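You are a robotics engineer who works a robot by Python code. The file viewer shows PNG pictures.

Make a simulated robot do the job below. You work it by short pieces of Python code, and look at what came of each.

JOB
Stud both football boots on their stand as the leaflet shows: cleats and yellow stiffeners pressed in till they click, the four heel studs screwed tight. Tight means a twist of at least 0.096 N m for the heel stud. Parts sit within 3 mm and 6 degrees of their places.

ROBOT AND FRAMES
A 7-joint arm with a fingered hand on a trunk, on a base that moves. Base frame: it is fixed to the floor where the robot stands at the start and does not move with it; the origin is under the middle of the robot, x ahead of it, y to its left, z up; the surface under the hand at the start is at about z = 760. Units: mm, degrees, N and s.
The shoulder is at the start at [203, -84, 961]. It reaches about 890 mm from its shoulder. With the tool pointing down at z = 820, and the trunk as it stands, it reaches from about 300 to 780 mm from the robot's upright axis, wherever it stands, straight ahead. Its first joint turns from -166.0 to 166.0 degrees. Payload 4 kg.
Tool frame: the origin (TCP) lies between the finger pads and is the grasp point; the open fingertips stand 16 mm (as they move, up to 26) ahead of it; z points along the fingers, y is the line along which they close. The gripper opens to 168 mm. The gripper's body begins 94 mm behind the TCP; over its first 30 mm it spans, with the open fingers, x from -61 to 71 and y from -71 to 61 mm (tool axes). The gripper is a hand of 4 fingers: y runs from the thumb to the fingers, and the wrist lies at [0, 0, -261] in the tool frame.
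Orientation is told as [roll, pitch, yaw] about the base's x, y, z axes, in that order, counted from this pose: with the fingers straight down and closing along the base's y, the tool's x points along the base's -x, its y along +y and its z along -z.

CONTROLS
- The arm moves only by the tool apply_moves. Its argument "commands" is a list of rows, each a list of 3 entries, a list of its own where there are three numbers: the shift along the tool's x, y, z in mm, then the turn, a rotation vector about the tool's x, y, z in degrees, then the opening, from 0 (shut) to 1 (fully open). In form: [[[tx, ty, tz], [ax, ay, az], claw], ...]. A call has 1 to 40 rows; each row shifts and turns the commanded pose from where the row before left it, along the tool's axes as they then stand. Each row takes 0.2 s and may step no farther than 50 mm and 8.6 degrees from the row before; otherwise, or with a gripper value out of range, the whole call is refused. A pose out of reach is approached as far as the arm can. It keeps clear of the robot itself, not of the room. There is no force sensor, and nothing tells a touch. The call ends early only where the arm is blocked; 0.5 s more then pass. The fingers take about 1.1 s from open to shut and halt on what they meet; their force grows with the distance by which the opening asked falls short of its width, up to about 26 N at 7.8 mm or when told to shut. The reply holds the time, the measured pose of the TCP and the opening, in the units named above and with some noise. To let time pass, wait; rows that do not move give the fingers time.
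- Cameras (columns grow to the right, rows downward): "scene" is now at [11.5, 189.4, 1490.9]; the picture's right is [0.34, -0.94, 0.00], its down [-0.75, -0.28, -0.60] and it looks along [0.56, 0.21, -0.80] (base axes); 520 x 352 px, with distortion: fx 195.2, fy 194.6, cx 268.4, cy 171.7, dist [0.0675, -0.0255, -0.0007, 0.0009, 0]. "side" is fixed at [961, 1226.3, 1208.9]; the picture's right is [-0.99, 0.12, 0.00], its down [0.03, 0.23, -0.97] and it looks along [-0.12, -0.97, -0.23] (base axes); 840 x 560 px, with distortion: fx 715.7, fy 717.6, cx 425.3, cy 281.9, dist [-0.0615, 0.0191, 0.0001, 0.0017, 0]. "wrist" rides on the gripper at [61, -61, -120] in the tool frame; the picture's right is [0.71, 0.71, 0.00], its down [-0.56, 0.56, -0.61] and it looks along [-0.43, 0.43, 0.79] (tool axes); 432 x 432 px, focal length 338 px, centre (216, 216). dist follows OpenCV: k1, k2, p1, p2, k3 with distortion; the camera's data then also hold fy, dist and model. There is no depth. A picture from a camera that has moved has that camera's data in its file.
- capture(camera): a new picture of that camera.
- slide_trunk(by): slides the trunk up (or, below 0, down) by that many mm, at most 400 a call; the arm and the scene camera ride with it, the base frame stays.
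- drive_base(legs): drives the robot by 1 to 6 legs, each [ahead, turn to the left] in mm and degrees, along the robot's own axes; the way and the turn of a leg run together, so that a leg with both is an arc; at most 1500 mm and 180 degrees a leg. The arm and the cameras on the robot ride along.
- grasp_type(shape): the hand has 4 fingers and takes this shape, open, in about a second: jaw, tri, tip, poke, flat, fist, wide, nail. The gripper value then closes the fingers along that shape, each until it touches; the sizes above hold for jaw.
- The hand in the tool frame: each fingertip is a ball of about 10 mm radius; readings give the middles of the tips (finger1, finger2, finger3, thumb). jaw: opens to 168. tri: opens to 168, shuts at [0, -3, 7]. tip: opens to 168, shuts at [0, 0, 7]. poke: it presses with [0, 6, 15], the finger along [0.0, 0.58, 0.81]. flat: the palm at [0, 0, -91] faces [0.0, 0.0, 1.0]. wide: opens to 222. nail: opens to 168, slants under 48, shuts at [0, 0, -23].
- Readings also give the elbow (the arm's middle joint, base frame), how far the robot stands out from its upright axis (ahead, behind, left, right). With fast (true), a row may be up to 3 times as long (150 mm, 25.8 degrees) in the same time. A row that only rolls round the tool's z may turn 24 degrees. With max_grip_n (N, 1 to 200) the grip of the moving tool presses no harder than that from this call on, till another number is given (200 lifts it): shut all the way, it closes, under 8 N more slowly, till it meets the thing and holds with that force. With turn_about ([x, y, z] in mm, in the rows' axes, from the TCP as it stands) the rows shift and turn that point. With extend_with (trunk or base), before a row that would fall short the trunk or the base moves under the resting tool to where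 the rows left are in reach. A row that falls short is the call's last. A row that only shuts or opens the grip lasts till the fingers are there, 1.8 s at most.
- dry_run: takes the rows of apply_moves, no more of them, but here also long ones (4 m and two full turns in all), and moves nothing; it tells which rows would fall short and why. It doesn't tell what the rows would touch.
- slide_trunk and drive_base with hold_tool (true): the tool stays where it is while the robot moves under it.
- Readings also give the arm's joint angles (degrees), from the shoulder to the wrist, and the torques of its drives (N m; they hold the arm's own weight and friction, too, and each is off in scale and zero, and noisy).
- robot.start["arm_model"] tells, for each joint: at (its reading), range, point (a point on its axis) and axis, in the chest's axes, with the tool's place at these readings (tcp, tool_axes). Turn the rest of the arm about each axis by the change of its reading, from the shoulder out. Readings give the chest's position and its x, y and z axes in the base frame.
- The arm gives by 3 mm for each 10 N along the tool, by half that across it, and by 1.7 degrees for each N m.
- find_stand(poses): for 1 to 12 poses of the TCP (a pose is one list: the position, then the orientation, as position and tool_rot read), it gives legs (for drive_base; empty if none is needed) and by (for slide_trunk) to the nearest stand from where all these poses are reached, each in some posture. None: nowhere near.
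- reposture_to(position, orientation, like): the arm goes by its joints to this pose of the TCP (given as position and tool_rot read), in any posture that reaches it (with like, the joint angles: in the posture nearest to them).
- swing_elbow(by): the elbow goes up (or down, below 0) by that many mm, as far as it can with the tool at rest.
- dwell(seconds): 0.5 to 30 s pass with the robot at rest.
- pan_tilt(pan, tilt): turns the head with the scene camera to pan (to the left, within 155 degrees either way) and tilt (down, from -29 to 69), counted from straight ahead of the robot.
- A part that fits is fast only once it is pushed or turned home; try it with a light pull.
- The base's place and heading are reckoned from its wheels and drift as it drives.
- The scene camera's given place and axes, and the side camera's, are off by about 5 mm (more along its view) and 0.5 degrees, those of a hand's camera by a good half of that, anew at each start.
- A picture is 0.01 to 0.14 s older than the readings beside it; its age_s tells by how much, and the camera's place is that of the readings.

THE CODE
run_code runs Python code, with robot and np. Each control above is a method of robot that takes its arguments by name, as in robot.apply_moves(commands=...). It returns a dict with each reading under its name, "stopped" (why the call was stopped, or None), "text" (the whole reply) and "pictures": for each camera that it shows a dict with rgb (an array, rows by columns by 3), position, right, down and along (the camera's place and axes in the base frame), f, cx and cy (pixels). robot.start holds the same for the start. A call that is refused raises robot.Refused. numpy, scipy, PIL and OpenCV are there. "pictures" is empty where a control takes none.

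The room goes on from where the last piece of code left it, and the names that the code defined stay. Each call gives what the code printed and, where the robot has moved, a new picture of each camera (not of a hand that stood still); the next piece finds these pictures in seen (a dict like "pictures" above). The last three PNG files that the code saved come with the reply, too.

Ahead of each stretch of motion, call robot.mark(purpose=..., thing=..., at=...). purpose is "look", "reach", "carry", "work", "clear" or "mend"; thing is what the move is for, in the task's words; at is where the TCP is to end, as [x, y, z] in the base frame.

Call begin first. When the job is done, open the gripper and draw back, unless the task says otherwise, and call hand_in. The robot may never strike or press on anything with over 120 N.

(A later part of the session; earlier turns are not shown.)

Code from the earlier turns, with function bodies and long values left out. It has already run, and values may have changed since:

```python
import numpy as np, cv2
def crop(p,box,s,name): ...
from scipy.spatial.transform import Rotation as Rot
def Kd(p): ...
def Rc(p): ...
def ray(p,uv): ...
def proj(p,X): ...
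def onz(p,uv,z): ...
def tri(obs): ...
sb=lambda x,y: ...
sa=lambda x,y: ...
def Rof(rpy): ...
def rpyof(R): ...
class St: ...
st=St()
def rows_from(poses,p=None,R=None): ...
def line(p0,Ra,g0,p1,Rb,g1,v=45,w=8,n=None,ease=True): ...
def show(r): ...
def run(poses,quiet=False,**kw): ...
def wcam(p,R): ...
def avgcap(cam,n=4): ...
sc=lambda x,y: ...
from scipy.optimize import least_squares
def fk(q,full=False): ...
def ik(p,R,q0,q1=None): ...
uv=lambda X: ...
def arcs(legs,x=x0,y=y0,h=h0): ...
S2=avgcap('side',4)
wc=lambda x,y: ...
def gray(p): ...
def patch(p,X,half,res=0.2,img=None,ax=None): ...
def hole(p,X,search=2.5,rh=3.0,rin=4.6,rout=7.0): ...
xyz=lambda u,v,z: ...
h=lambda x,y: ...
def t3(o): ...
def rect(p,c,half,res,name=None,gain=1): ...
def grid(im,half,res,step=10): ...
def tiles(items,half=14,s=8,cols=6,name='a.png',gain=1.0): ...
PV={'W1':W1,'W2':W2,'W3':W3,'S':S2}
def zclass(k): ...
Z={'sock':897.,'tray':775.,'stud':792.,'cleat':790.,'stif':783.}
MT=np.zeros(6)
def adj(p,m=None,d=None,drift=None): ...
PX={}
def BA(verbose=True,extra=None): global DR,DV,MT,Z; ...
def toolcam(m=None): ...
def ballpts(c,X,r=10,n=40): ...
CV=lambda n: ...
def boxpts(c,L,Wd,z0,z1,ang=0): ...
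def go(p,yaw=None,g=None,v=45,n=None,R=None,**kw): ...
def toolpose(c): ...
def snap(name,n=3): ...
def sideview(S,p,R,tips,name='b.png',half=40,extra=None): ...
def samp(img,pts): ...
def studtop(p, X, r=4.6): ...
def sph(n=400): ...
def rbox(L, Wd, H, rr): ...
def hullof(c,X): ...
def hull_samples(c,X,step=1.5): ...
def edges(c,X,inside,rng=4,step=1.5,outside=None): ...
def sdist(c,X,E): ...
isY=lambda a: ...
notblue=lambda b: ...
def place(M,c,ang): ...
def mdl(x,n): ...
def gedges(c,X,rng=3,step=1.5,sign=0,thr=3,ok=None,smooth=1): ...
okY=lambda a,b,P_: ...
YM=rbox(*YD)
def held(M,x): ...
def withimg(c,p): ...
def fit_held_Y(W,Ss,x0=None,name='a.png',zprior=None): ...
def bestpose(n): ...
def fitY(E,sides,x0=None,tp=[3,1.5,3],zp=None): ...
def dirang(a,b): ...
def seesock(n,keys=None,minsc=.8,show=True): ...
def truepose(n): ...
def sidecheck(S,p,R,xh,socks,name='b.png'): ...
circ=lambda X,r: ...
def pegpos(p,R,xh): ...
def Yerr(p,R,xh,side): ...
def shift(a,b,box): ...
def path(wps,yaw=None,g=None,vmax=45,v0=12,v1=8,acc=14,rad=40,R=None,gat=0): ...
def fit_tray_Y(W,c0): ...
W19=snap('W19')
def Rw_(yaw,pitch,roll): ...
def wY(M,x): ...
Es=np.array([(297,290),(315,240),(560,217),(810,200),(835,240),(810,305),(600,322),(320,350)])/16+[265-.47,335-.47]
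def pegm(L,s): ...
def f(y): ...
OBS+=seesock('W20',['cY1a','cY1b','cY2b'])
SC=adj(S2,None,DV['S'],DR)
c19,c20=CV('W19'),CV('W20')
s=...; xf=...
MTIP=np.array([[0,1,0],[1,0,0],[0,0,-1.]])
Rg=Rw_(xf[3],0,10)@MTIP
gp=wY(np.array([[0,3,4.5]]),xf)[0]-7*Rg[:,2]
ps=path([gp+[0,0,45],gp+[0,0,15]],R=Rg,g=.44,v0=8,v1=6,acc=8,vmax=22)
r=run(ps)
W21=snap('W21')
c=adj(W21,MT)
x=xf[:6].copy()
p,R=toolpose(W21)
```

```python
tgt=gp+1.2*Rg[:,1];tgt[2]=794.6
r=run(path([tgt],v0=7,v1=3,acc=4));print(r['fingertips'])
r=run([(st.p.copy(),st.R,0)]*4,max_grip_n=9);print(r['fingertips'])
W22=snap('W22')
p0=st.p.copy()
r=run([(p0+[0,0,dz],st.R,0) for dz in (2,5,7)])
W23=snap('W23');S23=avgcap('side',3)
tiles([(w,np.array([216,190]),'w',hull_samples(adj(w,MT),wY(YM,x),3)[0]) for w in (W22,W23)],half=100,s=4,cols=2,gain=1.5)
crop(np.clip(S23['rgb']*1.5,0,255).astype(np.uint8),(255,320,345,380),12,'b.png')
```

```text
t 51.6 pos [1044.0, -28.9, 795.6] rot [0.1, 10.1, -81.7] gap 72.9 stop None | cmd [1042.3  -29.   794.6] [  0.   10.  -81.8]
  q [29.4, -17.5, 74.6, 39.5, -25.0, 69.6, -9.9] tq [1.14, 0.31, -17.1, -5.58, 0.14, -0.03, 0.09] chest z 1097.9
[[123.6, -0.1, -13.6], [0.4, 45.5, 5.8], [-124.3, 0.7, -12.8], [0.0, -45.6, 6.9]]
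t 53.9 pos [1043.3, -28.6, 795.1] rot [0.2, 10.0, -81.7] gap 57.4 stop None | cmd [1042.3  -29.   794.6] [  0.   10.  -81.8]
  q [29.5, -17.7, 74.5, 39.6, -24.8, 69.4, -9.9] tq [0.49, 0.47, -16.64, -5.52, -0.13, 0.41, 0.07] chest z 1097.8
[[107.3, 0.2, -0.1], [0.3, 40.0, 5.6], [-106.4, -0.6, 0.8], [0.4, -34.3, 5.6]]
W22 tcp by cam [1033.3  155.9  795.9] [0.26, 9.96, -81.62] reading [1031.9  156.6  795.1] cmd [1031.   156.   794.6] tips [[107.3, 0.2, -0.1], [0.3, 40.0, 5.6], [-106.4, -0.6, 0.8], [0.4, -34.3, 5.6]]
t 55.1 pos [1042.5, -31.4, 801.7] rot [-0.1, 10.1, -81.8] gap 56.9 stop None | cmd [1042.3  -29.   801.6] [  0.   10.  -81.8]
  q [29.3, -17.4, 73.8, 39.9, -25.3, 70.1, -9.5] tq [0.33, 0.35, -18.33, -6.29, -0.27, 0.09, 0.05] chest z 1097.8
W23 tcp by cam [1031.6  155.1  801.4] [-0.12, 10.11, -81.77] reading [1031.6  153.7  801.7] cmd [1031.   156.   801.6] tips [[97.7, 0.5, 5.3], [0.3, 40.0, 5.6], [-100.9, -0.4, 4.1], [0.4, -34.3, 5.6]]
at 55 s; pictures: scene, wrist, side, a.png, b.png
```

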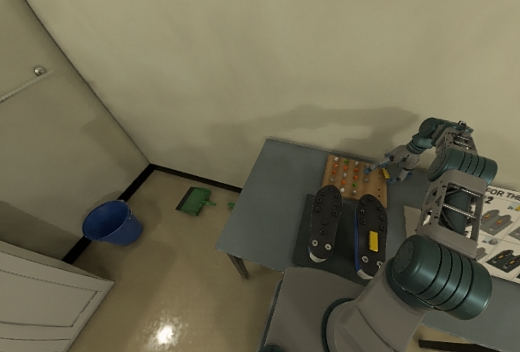

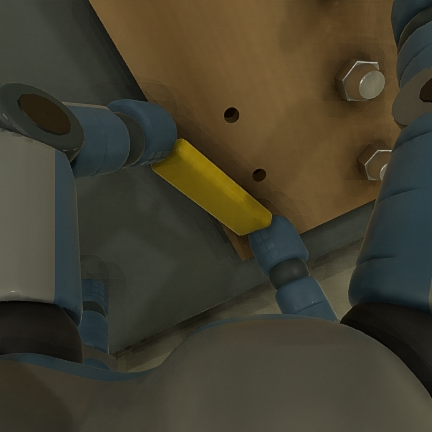

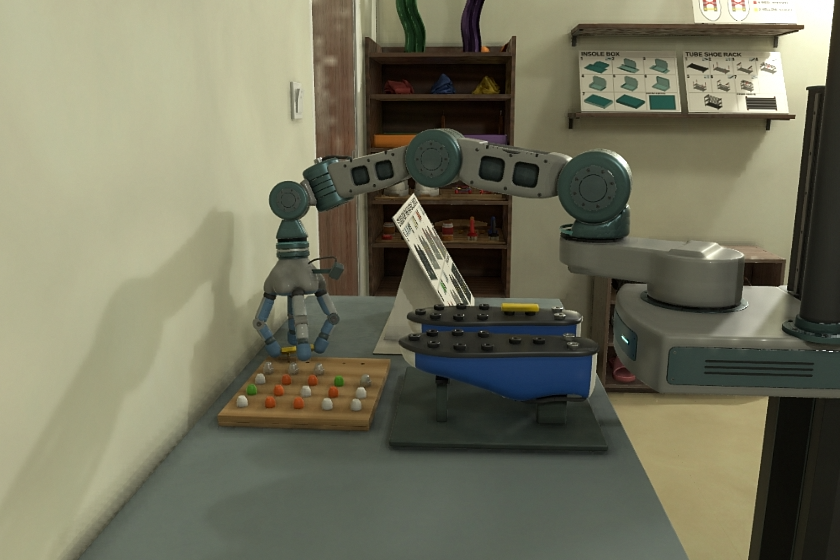

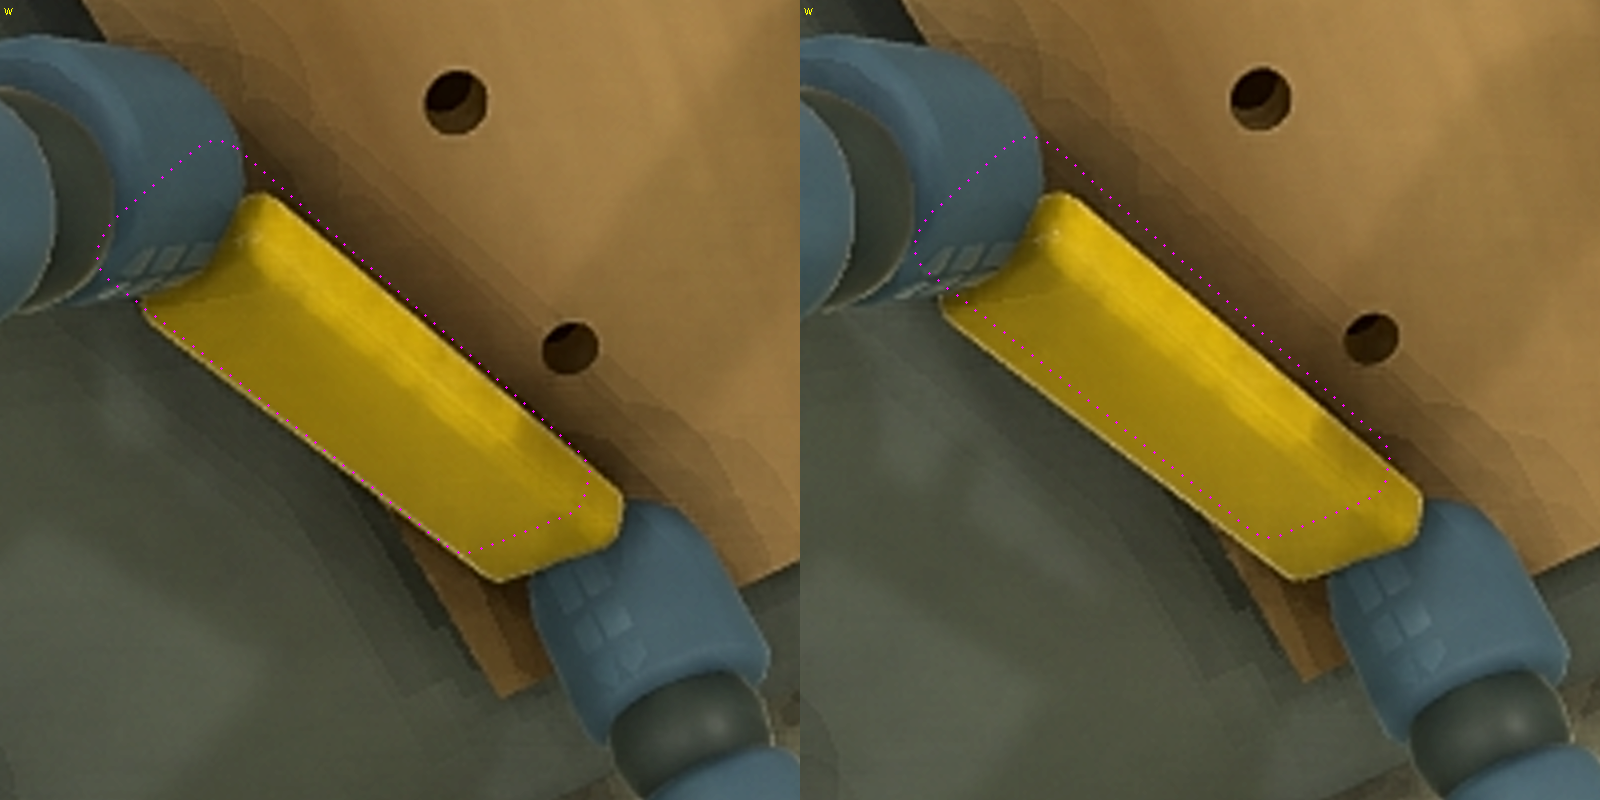

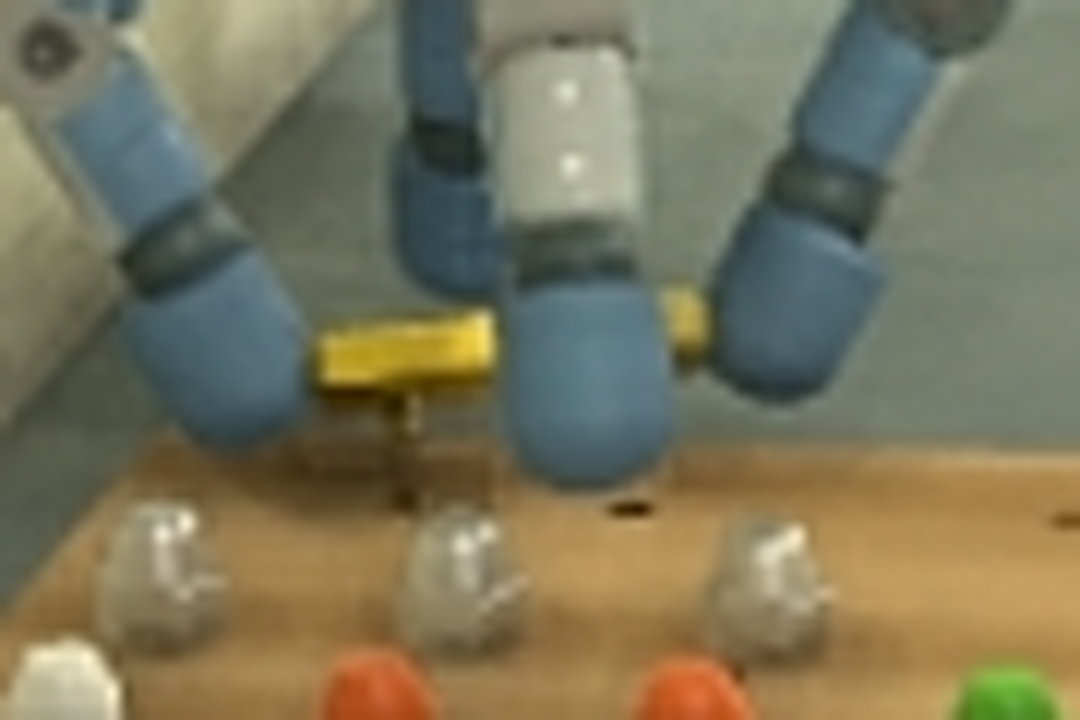

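```python
r=run(path([st.p+[0,0,50]],v0=8,v1=8,acc=8))
W24=snap('W24');S24=avgcap('side',3)
print(seen['wrist']['position'])
tiles([(w,np.array([216,190]),'w',[]) for w in (W23,W24)],half=100,s=4,cols=2,gain=1.5)
```

```text
t 56.6 pos [1042.9, -27.6, 852.7] rot [-0.1, 10.0, -81.8] gap 55.9 stop None | cmd [1042.3  -29.   851.6] [  0.   10.  -81.8]
  q [26.1, -12.4, 67.3, 42.0, -31.5, 74.2, -4.5] tq [-0.25, 0.44, -18.02, -6.7, -0.35, 0.12, 0.1] chest z 1097.8
W24 tcp by cam [1030.5  156.6  852.9] [-0.14, 9.97, -81.82] reading [1031.3  157.5  852.7] cmd [1031.   156.   851.6] tips [[97.5, 0.1, 5.1], [0.0, 39.5, 6.3], [-98.5, 0.1, 5.2], [0.5, -35.0, 6.6]]
[977.1  -0.2 930.4]
at 57 s; pictures: scene, wrist, side, a.png
```

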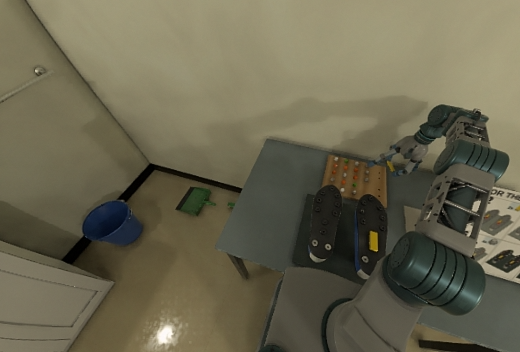

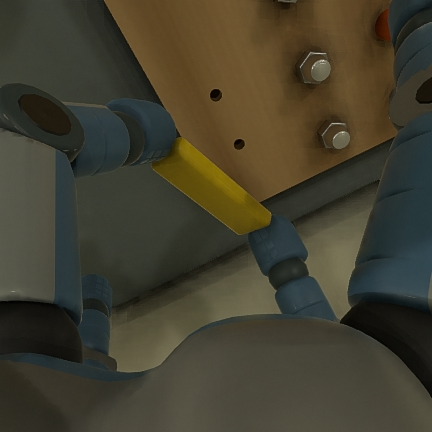

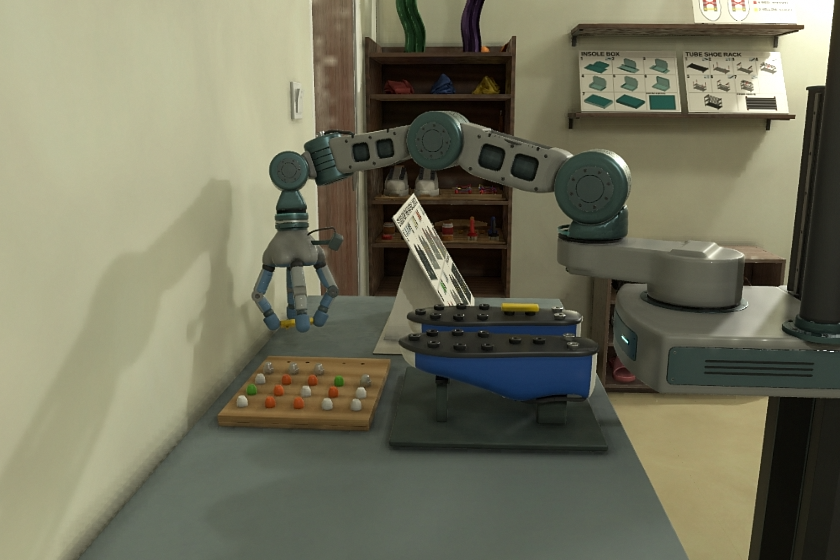

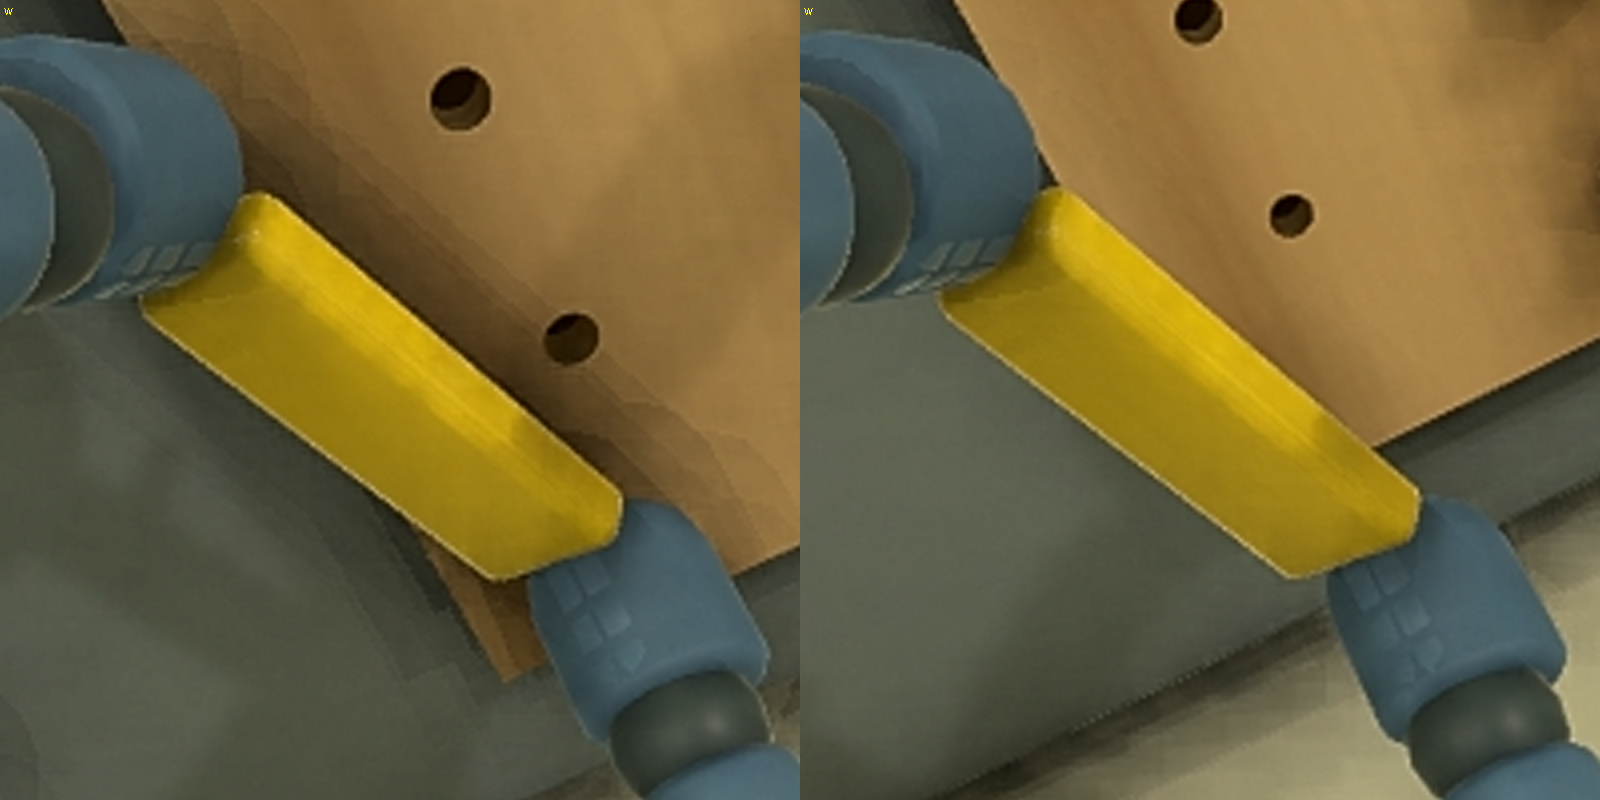

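```python
def tY(M,x): return ((M-[0,0,4.5])@Rot.from_euler('xyz',x[[5,4,3]],degrees=True).as_matrix().T+x[:3])@MTIP   # into tool axes
def fit_tip(W,x,Ss=(),show=True):
    tc=withimg(toolcam(),W)
    for it in range(3):
        E=gedges(tc,tY(YM,x),rng=6 if it==0 else 2.5,ok=lambda a,b,P_:a[2]<.4*a[1]+2 and a[1]>.68*a[0] and not (b[2]<.3*b[1] and b[1]>.72*b[0]) and notblue(b),step=1)
        def f(y):
            e=[sdist(tc,tY(YM,y),E)/.5]
            for i,(p,R,ES) in enumerate(Ss):
                d=y[6+3*i:9+3*i];e+=[sdist(SC,p+d+tY(YM,y)@R.T,ES)/.3,d/.5]
            return np.concatenate(e)
        s=least_squares(f,np.r_[x[:6],np.zeros(3*len(Ss))],loss='soft_l1',jac='3-point');x=s.x[:6]
    print('held',s.x.round(2).tolist(),'sd',np.sqrt(np.diag(np.linalg.inv(s.jac.T@s.jac)))[:6].round(2).tolist(),len(E),np.std(s.fun).round(2))
    if show: tiles([(tc,np.array([212,187]),'held',np.vstack([E,hull_samples(tc,tY(YM,x),5)[0]]))],half=75,s=6,cols=1,gain=1.6)
    return x
xt=fit_tip(W24,np.array([2.5,-3,-6,0,0,21.]))
p,R=bestpose('W24');cs=withimg(SC,S24)
tiles([(cs,proj(SC,p+[0,0,-8])[0],'s',np.vstack([hull_samples(cs,p+tY(m,xt)@R.T,1.5)[0] for m in (YM,pegm(6,1),pegm(6,-1))]))],half=30,s=16,cols=1,gain=1.5,name='b.png')
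def tool_for(xt,center,ang):
    """tool pose that puts the stiffener level, underside middle at center"""
    Rs=MTIP.T@Rot.from_euler('xyz',xt[[5,4,3]],degrees=True).as_matrix()
    R=Rw_(ang,0,0)@Rs.T
    return center-R@tY(np.zeros((1,3)),xt)[0],R
Lc=np.r_[(PX['Ls1']+PX['Ls2'])/2,Z['sock']+1.2]
pL,RL=tool_for(xt,Lc,dirang('Ls1','Ls2'));print(uv(pL),rpyof(RL),[uv(pL+RL@np.array(t)) for t in st.last['fingertips']])
```

```text
held [4.07, -2.47, -10.67, 0.76, -0.18, 20.87] sd [0.25, 0.32, 0.67, 0.25, 0.5, 0.65] 257 0.56
[640.  408.2 911.6] [   0.1  -20.9 -100.9] [array([641.2, 497.5, 872.1]), array([679.5, 405.6, 905.8]), array([638.9, 314.4, 941.8]), array([605. , 406.8, 905.2])]
at 57 s; pictures: a.png, b.png
```

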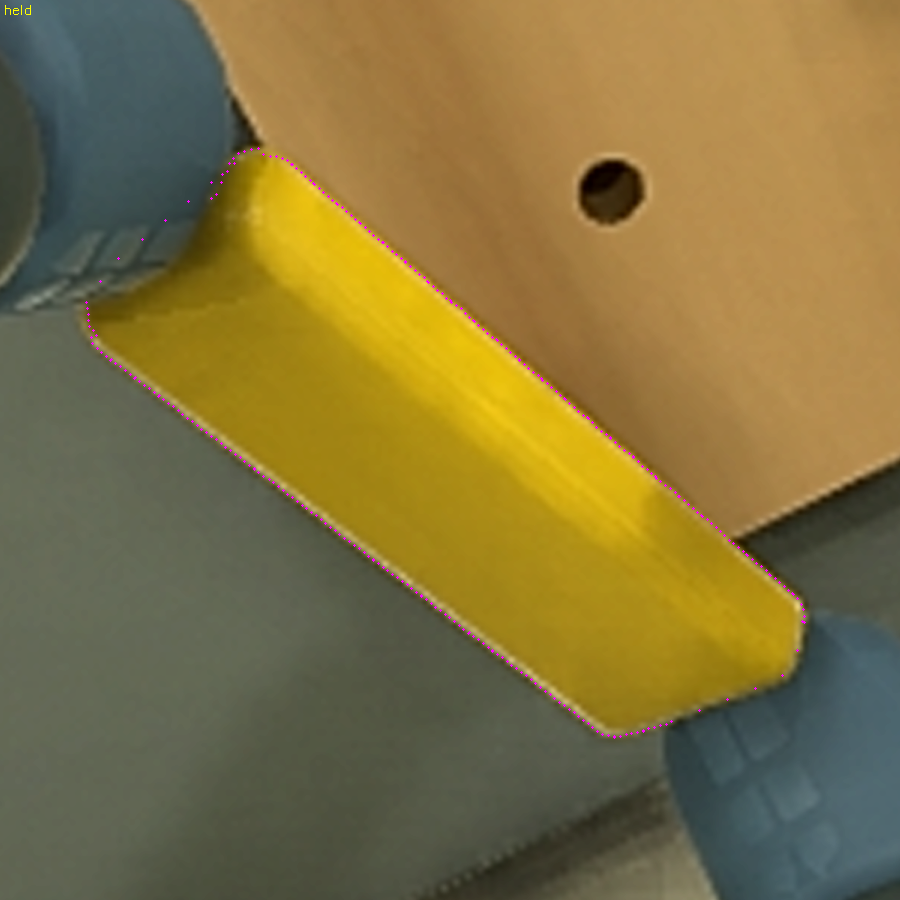

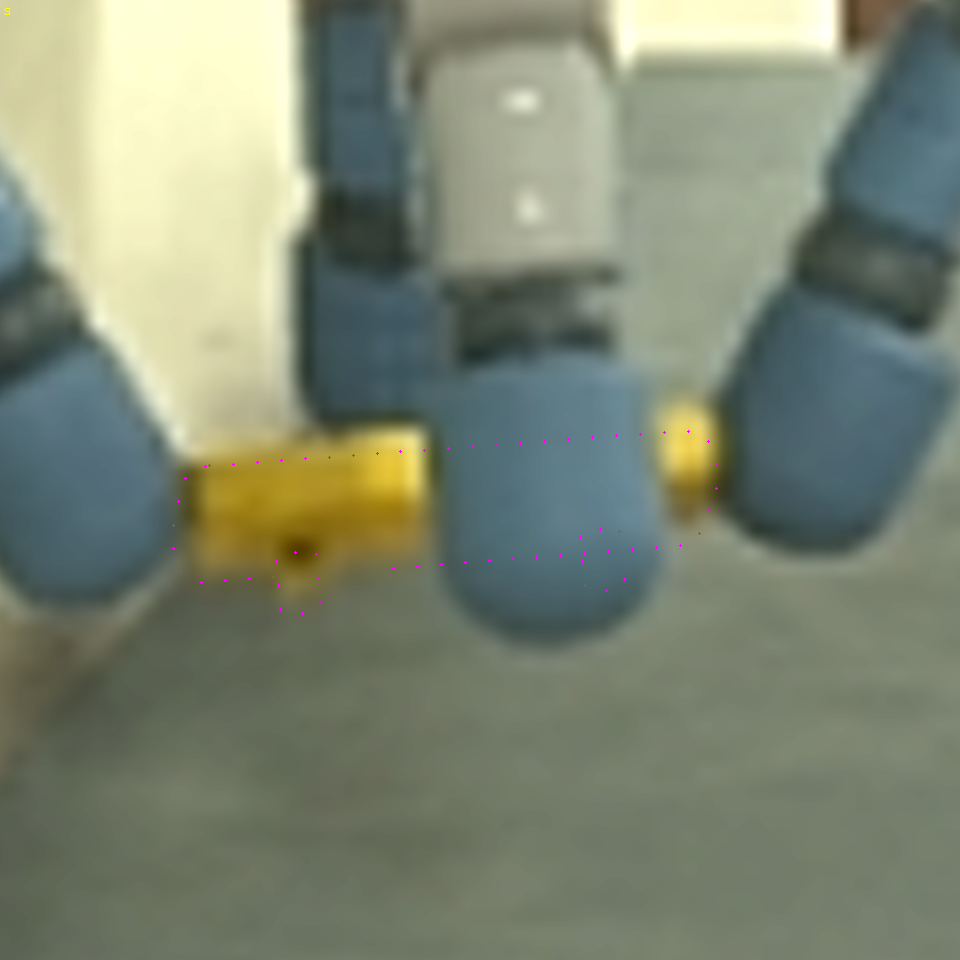

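```python
c0=proj(SC,p+[0,0,-8])[0]-30
ES24=np.array([(210,457),(400,430),(690,404),(215,566),(400,552),(690,522),(718,460)])/16+c0
Ss=[(p,R,ES24)]
xt=fit_tip(W24,xt,Ss,show=False)
pL,RL=tool_for(xt,Lc,dirang('Ls1','Ls2'));print(uv(pL),rpyof(RL))
robot.mark(purpose='carry',thing='yellow stiffener',at=pL.tolist())
ps=path([xyz(985,225,985),xyz(730,400,990),pL+[0,0,42]],R=RL,vmax=38,v0=10,v1=8,acc=10,rad=70)
for q,Q,_ in ps[::2]: print(uv(q),[uv(q+Q@np.array(t)).round().tolist() for t in (st.last['fingertips'][0],st.last['fingertips'][2])])
d=robot.dry_run(commands=rows_from(ps+[(pL,RL,0)]));print(d['text'][:300])
```

```text
held [3.9, -2.06, -9.8, 0.28, 0.82, 21.65, -0.04, -0.14, 1.12] sd [0.2, 0.23, 0.49, 0.21, 0.41, 0.47] 256 0.61
[640.  407.6 910.8] [   0.9  -21.6 -100.4]
[1028.2  160.2  859.8] [[998.0, 253.0, 871.0], [1058.0, 69.0, 838.0]]
[1014.1  181.3  900.5] [[987.0, 275.0, 907.0], [1042.0, 88.0, 884.0]]
[987.6 215.7 958.6] [[964.0, 310.0, 958.0], [1011.0, 120.0, 949.0]]
[936.5 258.1 985.5] [[917.0, 353.0, 977.0], [956.0, 162.0, 983.0]]
[876.5 299.5 987.1] [[861.0, 395.0, 972.0], [892.0, 202.0, 992.0]]
[816.4 340.7 988.3] [[805.0, 435.0, 966.0], [828.0, 244.0, 1001.0]]
[755.  379.9 987.4] [[748.0, 473.0, 958.0], [762.0, 283.0, 1007.0]]
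[687.8 402.6 971.8] [[685.0, 493.0, 936.0], [691.0, 308.0, 998.0]]
[647.  407.  955.7] [[647.0, 496.0, 916.0], [647.0, 313.0, 986.0]]
every row is in reach
fingertips at the last pose, as now bent (base frame): [[719.0, 375.0, 871.0], [741.0, 279.0, 906.0], [686.0, 197.0, 943.0], [668.0, 292.0, 905.0]]
at 57 s; pictures: scene, wrist, side
```

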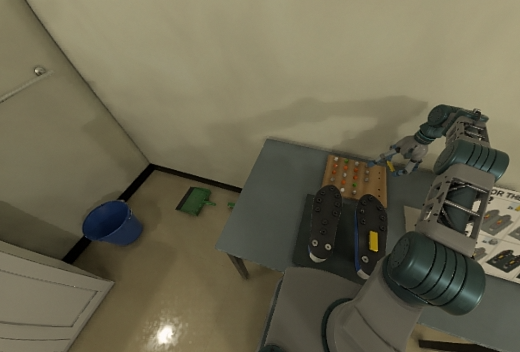

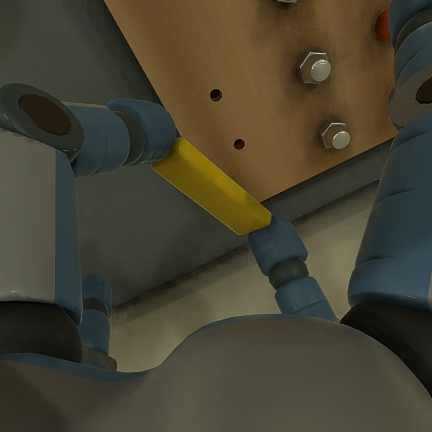

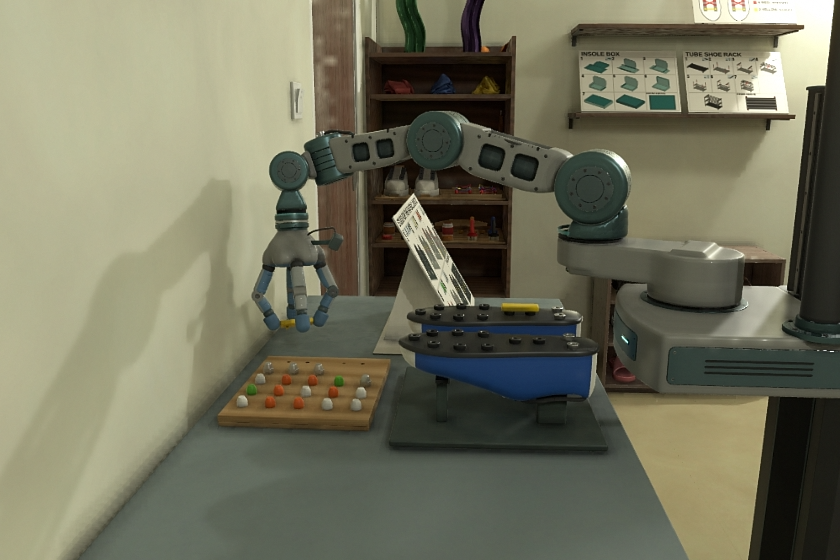

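```python
r=run(ps)
W25=snap('W25');S25=avgcap('side',4)
o25=seesock('W25',minsc=.7)
crop(np.clip(W25['rgb']*1.8,0,255).astype(np.uint8),(0,0,432,432),2.5,'b.png')
xt2=fit_tip(W25,xt,Ss)
```

```text
t 60.7 pos [701.2, 287.0, 953.2] rot [0.9, -21.7, -100.5] gap 56.1 stop None | cmd [702.  287.8 952.8] [   0.9  -21.6 -100.4]
  q [45.3, -119.2, 16.5, 111.7, 23.7, 70.8, 50.1] tq [0.44, 0.7, -9.78, -5.73, 0.31, 0.49, -0.02] chest z 1097.9
W25 tcp by cam [638.8 407.1 952.8] [0.96, -21.71, -100.44] reading [639.3 406.6 953.2] cmd [640.  407.6 952.8] tips [[97.5, 0.1, 5.1], [0.0, 39.5, 6.3], [-98.5, 0.1, 5.2], [0.5, -35.0, 6.6]]
   W25 Lhi 0.74 px [126.6  65.4] off uv [-0.13, -0.0]
   W25 Li3 0.9 px [328.7 260.3] off uv [0.89, -1.46]
   W25 Lo1 0.88 px [346.9 170. ] off uv [0.66, -0.59]
   W25 Ls1 0.86 px [216.  106.2] off uv [0.13, -0.28]
   W25 Ls2 0.81 px [258.3 147.8] off uv [0.65, -0.62]
   W25 Rg 0.87 px [244.  293.4] off uv [0.65, -2.3]
   W25 Ri1 0.8 px [186.6 238.8] off uv [0.08, -1.47]
   W25 Ri2 0.91 px [220.3 259.2] off uv [0.32, -1.44]
   W25 Ri3 0.89 px [244.  278.8] off uv [0.56, -1.93]
   W25 Ro1 0.81 px [147.1 251.2] off uv [-0.12, -1.37]
   W25 Ro2 0.74 px [175.4 269.5] off uv [-0.44, -1.72]
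   W25 Ro3 0.91 px [206.2 284.9] off uv [0.36, -2.04]
held [5.01, -2.57, -7.75, 0.06, 1.22, -15.22, -0.8, 0.03, -0.2] sd [0.2, 0.22, 0.55, 0.25, 0.6, 2.69] 166 1.44
at 61 s; pictures: scene, wrist, side, b.png, a.png
```

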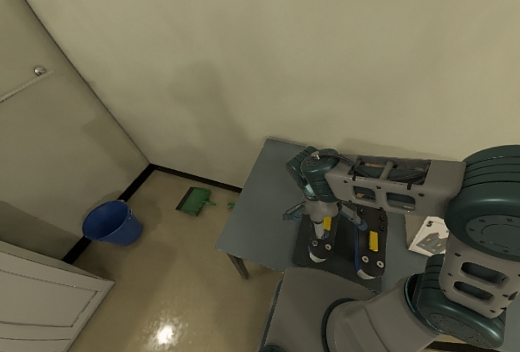

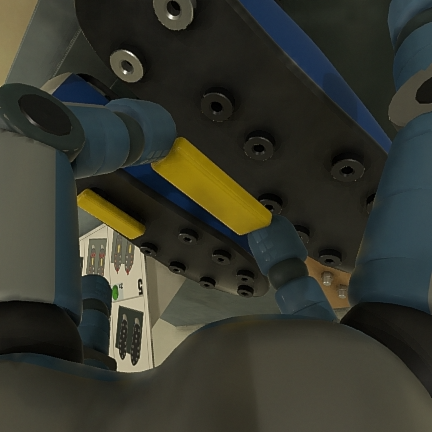

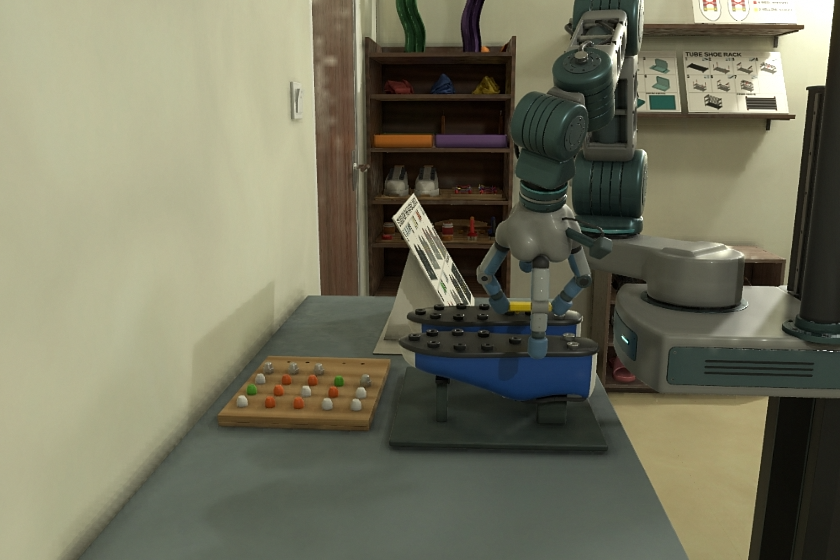

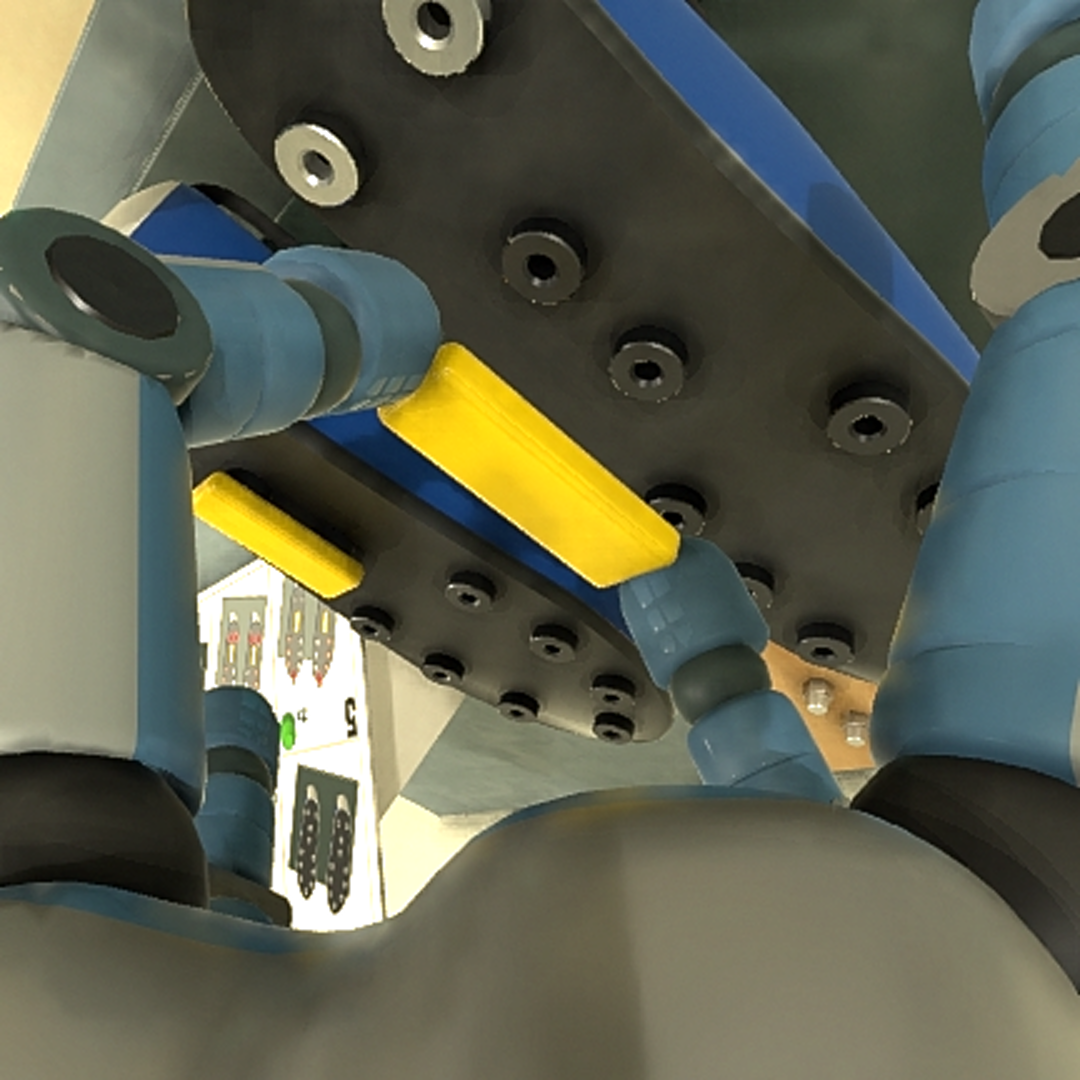

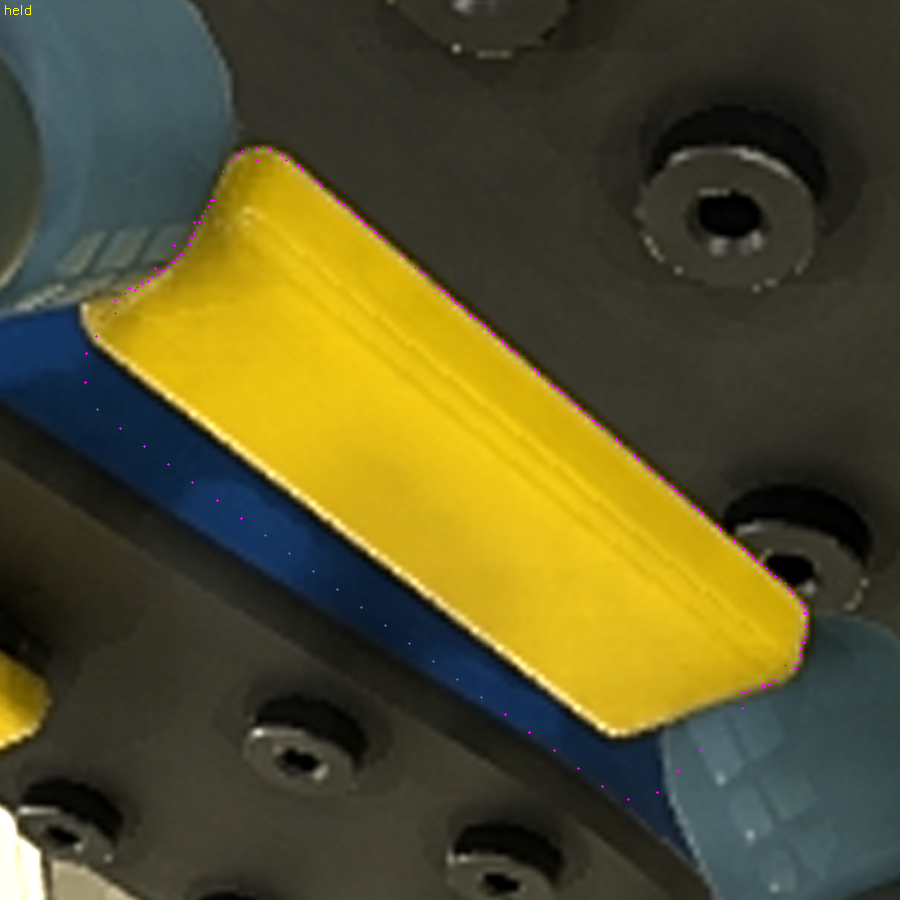

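```python
OBS+=[(n,k,px,.25 if k in('Ls1','Ls2','Lo1') else .7) for n,k,px,_ in o25 if k[0]=='L']
BA(verbose=False);SC=adj(S2,None,DV['S'],DR);print(DV['W25'].round(2).tolist())
Ss=[(*bestpose('W24'),ES24)]
xt=fit_tip(W24,xt,Ss,show=False)
def pegs_t(p,R): return p+tY(np.array([[17,0,-6.],[-17,0,-6.]]),xt)@R.T
def errL(p,R):
    g=pegs_t(p,R);T=np.array([np.r_[PX[k],Z['sock']+1.2] for k in('Ls2','Ls1')]);print('peg err',[uv(e).round(2).tolist() for e in g-T]);return (g-T).mean(0)
def sideL(S,p,R):
    cs=withimg(SC,S)
    tiles([(cs,proj(SC,p+[0,0,-15])[0],'s',np.vstack([hull_samples(cs,p+tY(m,xt)@R.T,1.5)[0] for m in (YM,pegm(6,1),pegm(6,-1))]+[proj(SC,[np.r_[PX[k],Z['sock']+1.2] for k in('Ls1','Ls2')])]))],half=32,s=15,cols=1,gain=1.6,name='b.png')
p,R=truepose('W25');e=errL(p,R)
r=run(path([st.p-e+[0,0,4.5]],v0=8,v1=3,acc=5))
W26=snap('W26');S26=avgcap('side',4)
o26=seesock('W26',minsc=.7)
p,R=bestpose('W26');errL(p,R);sideL(S26,p,R)
crop(np.clip(W26['rgb']*1.8,0,255).astype(np.uint8),(0,0,432,432),2.5,'a.png')
```

```text
mount [-0.41, 3.43, -0.94, -0.14, -0.02, 0.02] +- [0.62, 0.64, 1.91, 0.1, 0.1, 0.11] drift [1.01, -2.18, -0.3]
{'sock': 897.0, 'tray': 776.7, 'stud': 793.7, 'cleat': 790.5} [1.8 1.9 1.9 1.8]
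[-0.04, -0.03, -0.25, 0.02, 0.05, 0.07]
held [3.73, -1.95, -9.51, 0.42, 0.61, 21.84, 0.04, -0.13, 1.0] sd [0.2, 0.24, 0.51, 0.21, 0.39, 0.49] 258 0.64
peg err [[-1.29, -0.14, 35.75], [-1.51, -0.35, 35.68]]
t 61.8 pos [702.9, 286.7, 921.6] rot [0.8, -21.8, -100.3] gap 56.1 stop None | cmd [703.4 287.8 921.6] [   0.9  -21.6 -100.4]
  q [46.6, -119.1, 20.7, 112.6, 19.9, 65.7, 53.0] tq [0.6, 0.1, -11.04, -4.88, 0.3, 0.38, 0.04] chest z 1097.9
W26 tcp by cam [640.8 406.2 922.3] [0.86, -21.83, -100.33] reading [641.  406.6 921.6] cmd [641.4 407.9 921.6] tips [[97.5, 0.1, 5.1], [0.0, 39.5, 6.3], [-98.5, 0.1, 5.2], [-0.4, -35.4, 6.9]]
   W26 Lo1 0.91 px [342.9 211.6] off uv [0.83, -1.57]
peg err [[0.81, -0.94, 5.16], [0.6, -1.16, 5.11]]
at 62 s; pictures: scene, wrist, side, b.png, a.png
```

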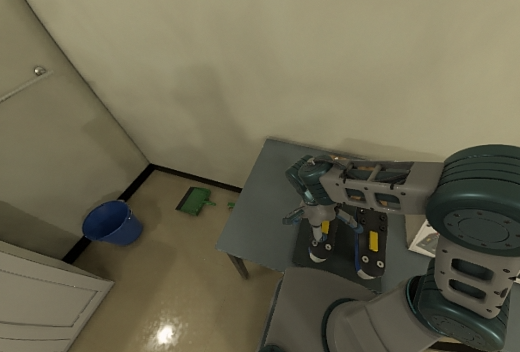

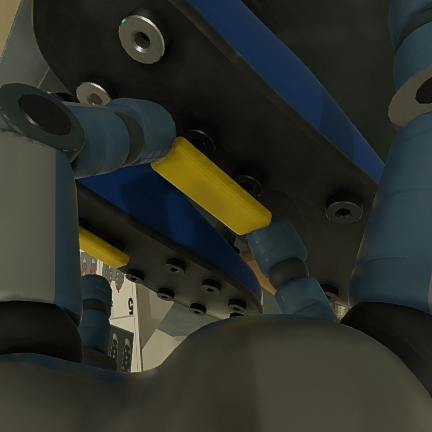

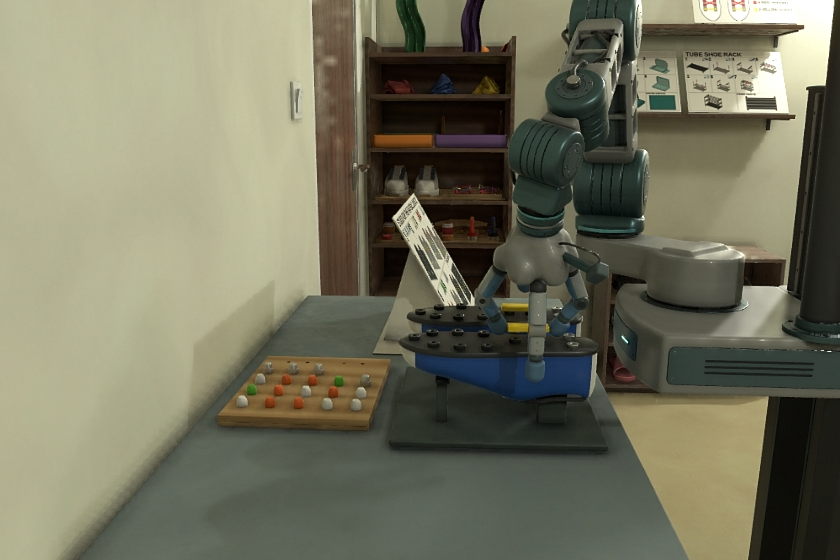

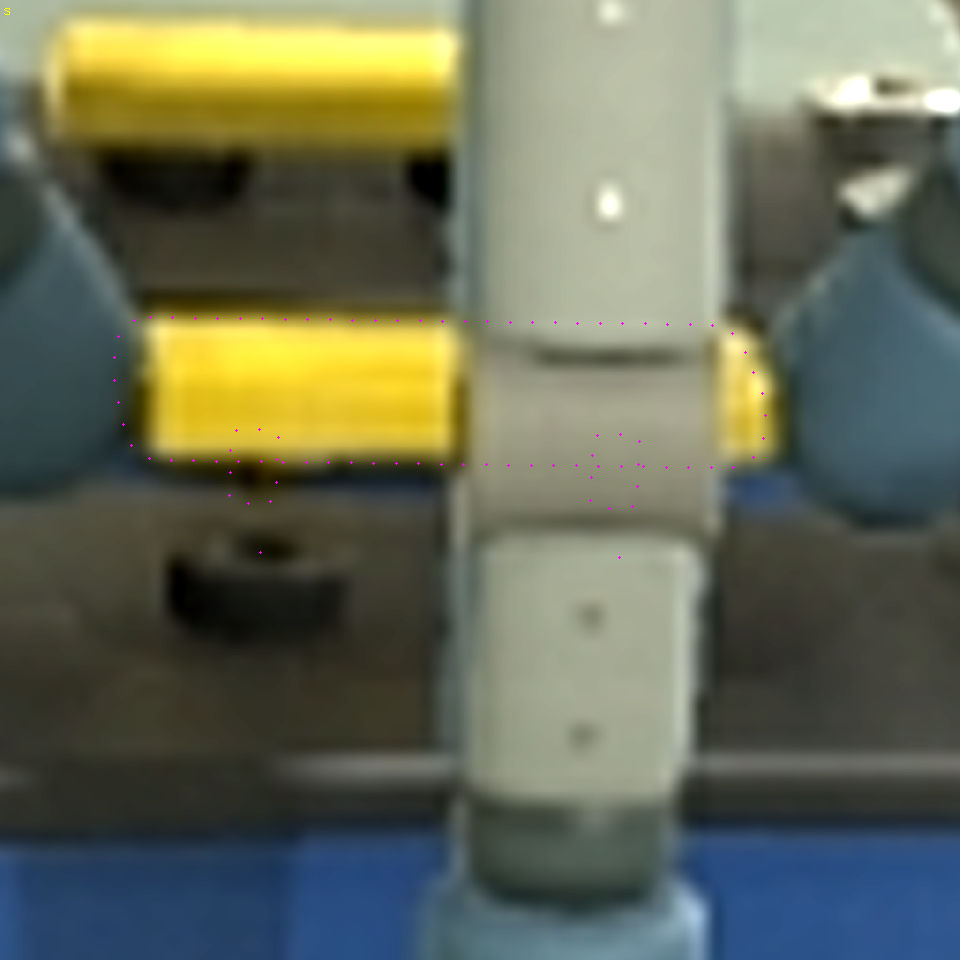

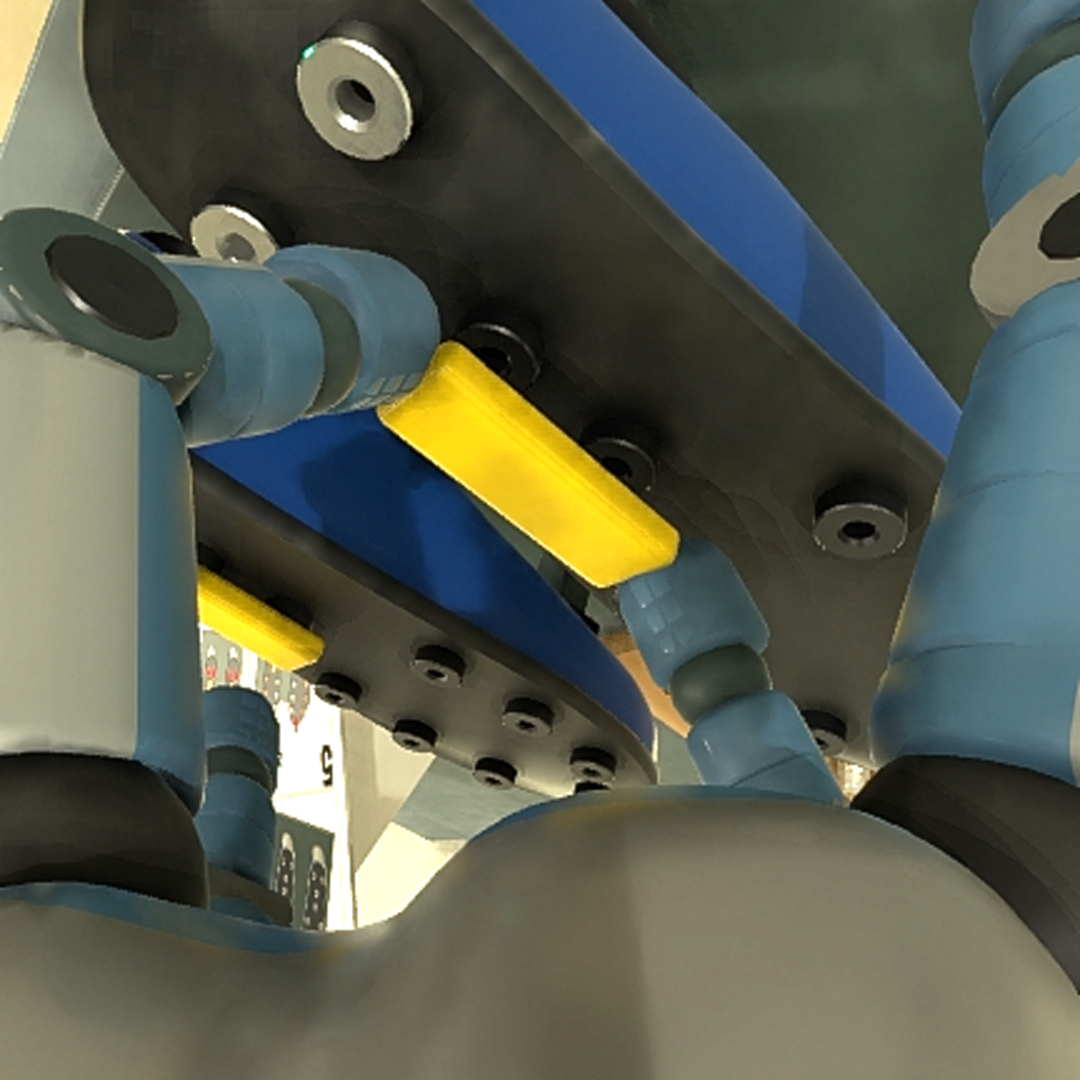

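```python
def ringc(c,k,r=8.5,bright=True):
    X=np.r_[PX[k],Z['sock']+1.2];q=dict(c);q['rgb']=255-c['rgb']
    g=gray(c);res=.2
    im,A,B=patch(c,X,13.4,res);a=np.arange(-10.2,10.21,res);rr=np.hypot(*np.meshgrid(a,a))
    t=(np.clip((r-rr)/.8+.5,0,1)).astype(np.float32);m=((rr<10.2)&(rr>6.5)).astype(np.float32);t0=(t-(t*m).sum()/m.sum())*m
    cc=cv2.matchTemplate(np.minimum(im,np.percentile(im,75)).astype(np.float32),t0,cv2.TM_CCORR);i,j=np.unravel_index(cc.argmax(),cc.shape);di=dj=0
    if 0<i<cc.shape[0]-1 and 0<j<cc.shape[1]-1:
        di=.5*(cc[i-1,j]-cc[i+1,j])/(cc[i-1,j]-2*cc[i,j]+cc[i+1,j]);dj=.5*(cc[i,j-1]-cc[i,j+1])/(cc[i,j-1]-2*cc[i,j]+cc[i,j+1])
    off=np.array([j+dj-(cc.shape[1]-1)/2,i+di-(cc.shape[0]-1)/2,0])*res
    return off,proj(c,X+off-[0,0,1.2])[0]
for n,ks in (('W25',['Lhi']),('W26',['Lho']),('W9',['Rhi'])):
    for k in ks: print(n,k,uv(ringc(CV(n),k)[0]))
c=CV('W26')
tiles([(c,proj(c,np.r_[PX[k],Z['sock']])[0],k,np.vstack([proj(c,circ(np.r_[PX[k],Z['sock']],3)),proj(c,circ(np.r_[PX[k],Z['sock']+1.2],8.6))])) for k in ('Lho','Ls1','Ls2','Lo1')]+[(CV('W25'),proj(CV('W25'),np.r_[PX[k],Z['sock']])[0],k,np.vstack([proj(CV('W25'),circ(np.r_[PX[k],Z['sock']],3)),proj(CV('W25'),circ(np.r_[PX[k],Z['sock']+1.2],8.6))])) for k in ('Lho','Ls1','Ls2','Lo1')],half=28,s=7,cols=4,gain=2.6)
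```

```text
W25 Lhi [0.  0.6 0. ]
W26 Lho [-0.  0.  0.]
W9 Rhi [0.4 0.1 0. ]
at 62 s; pictures: a.png
```

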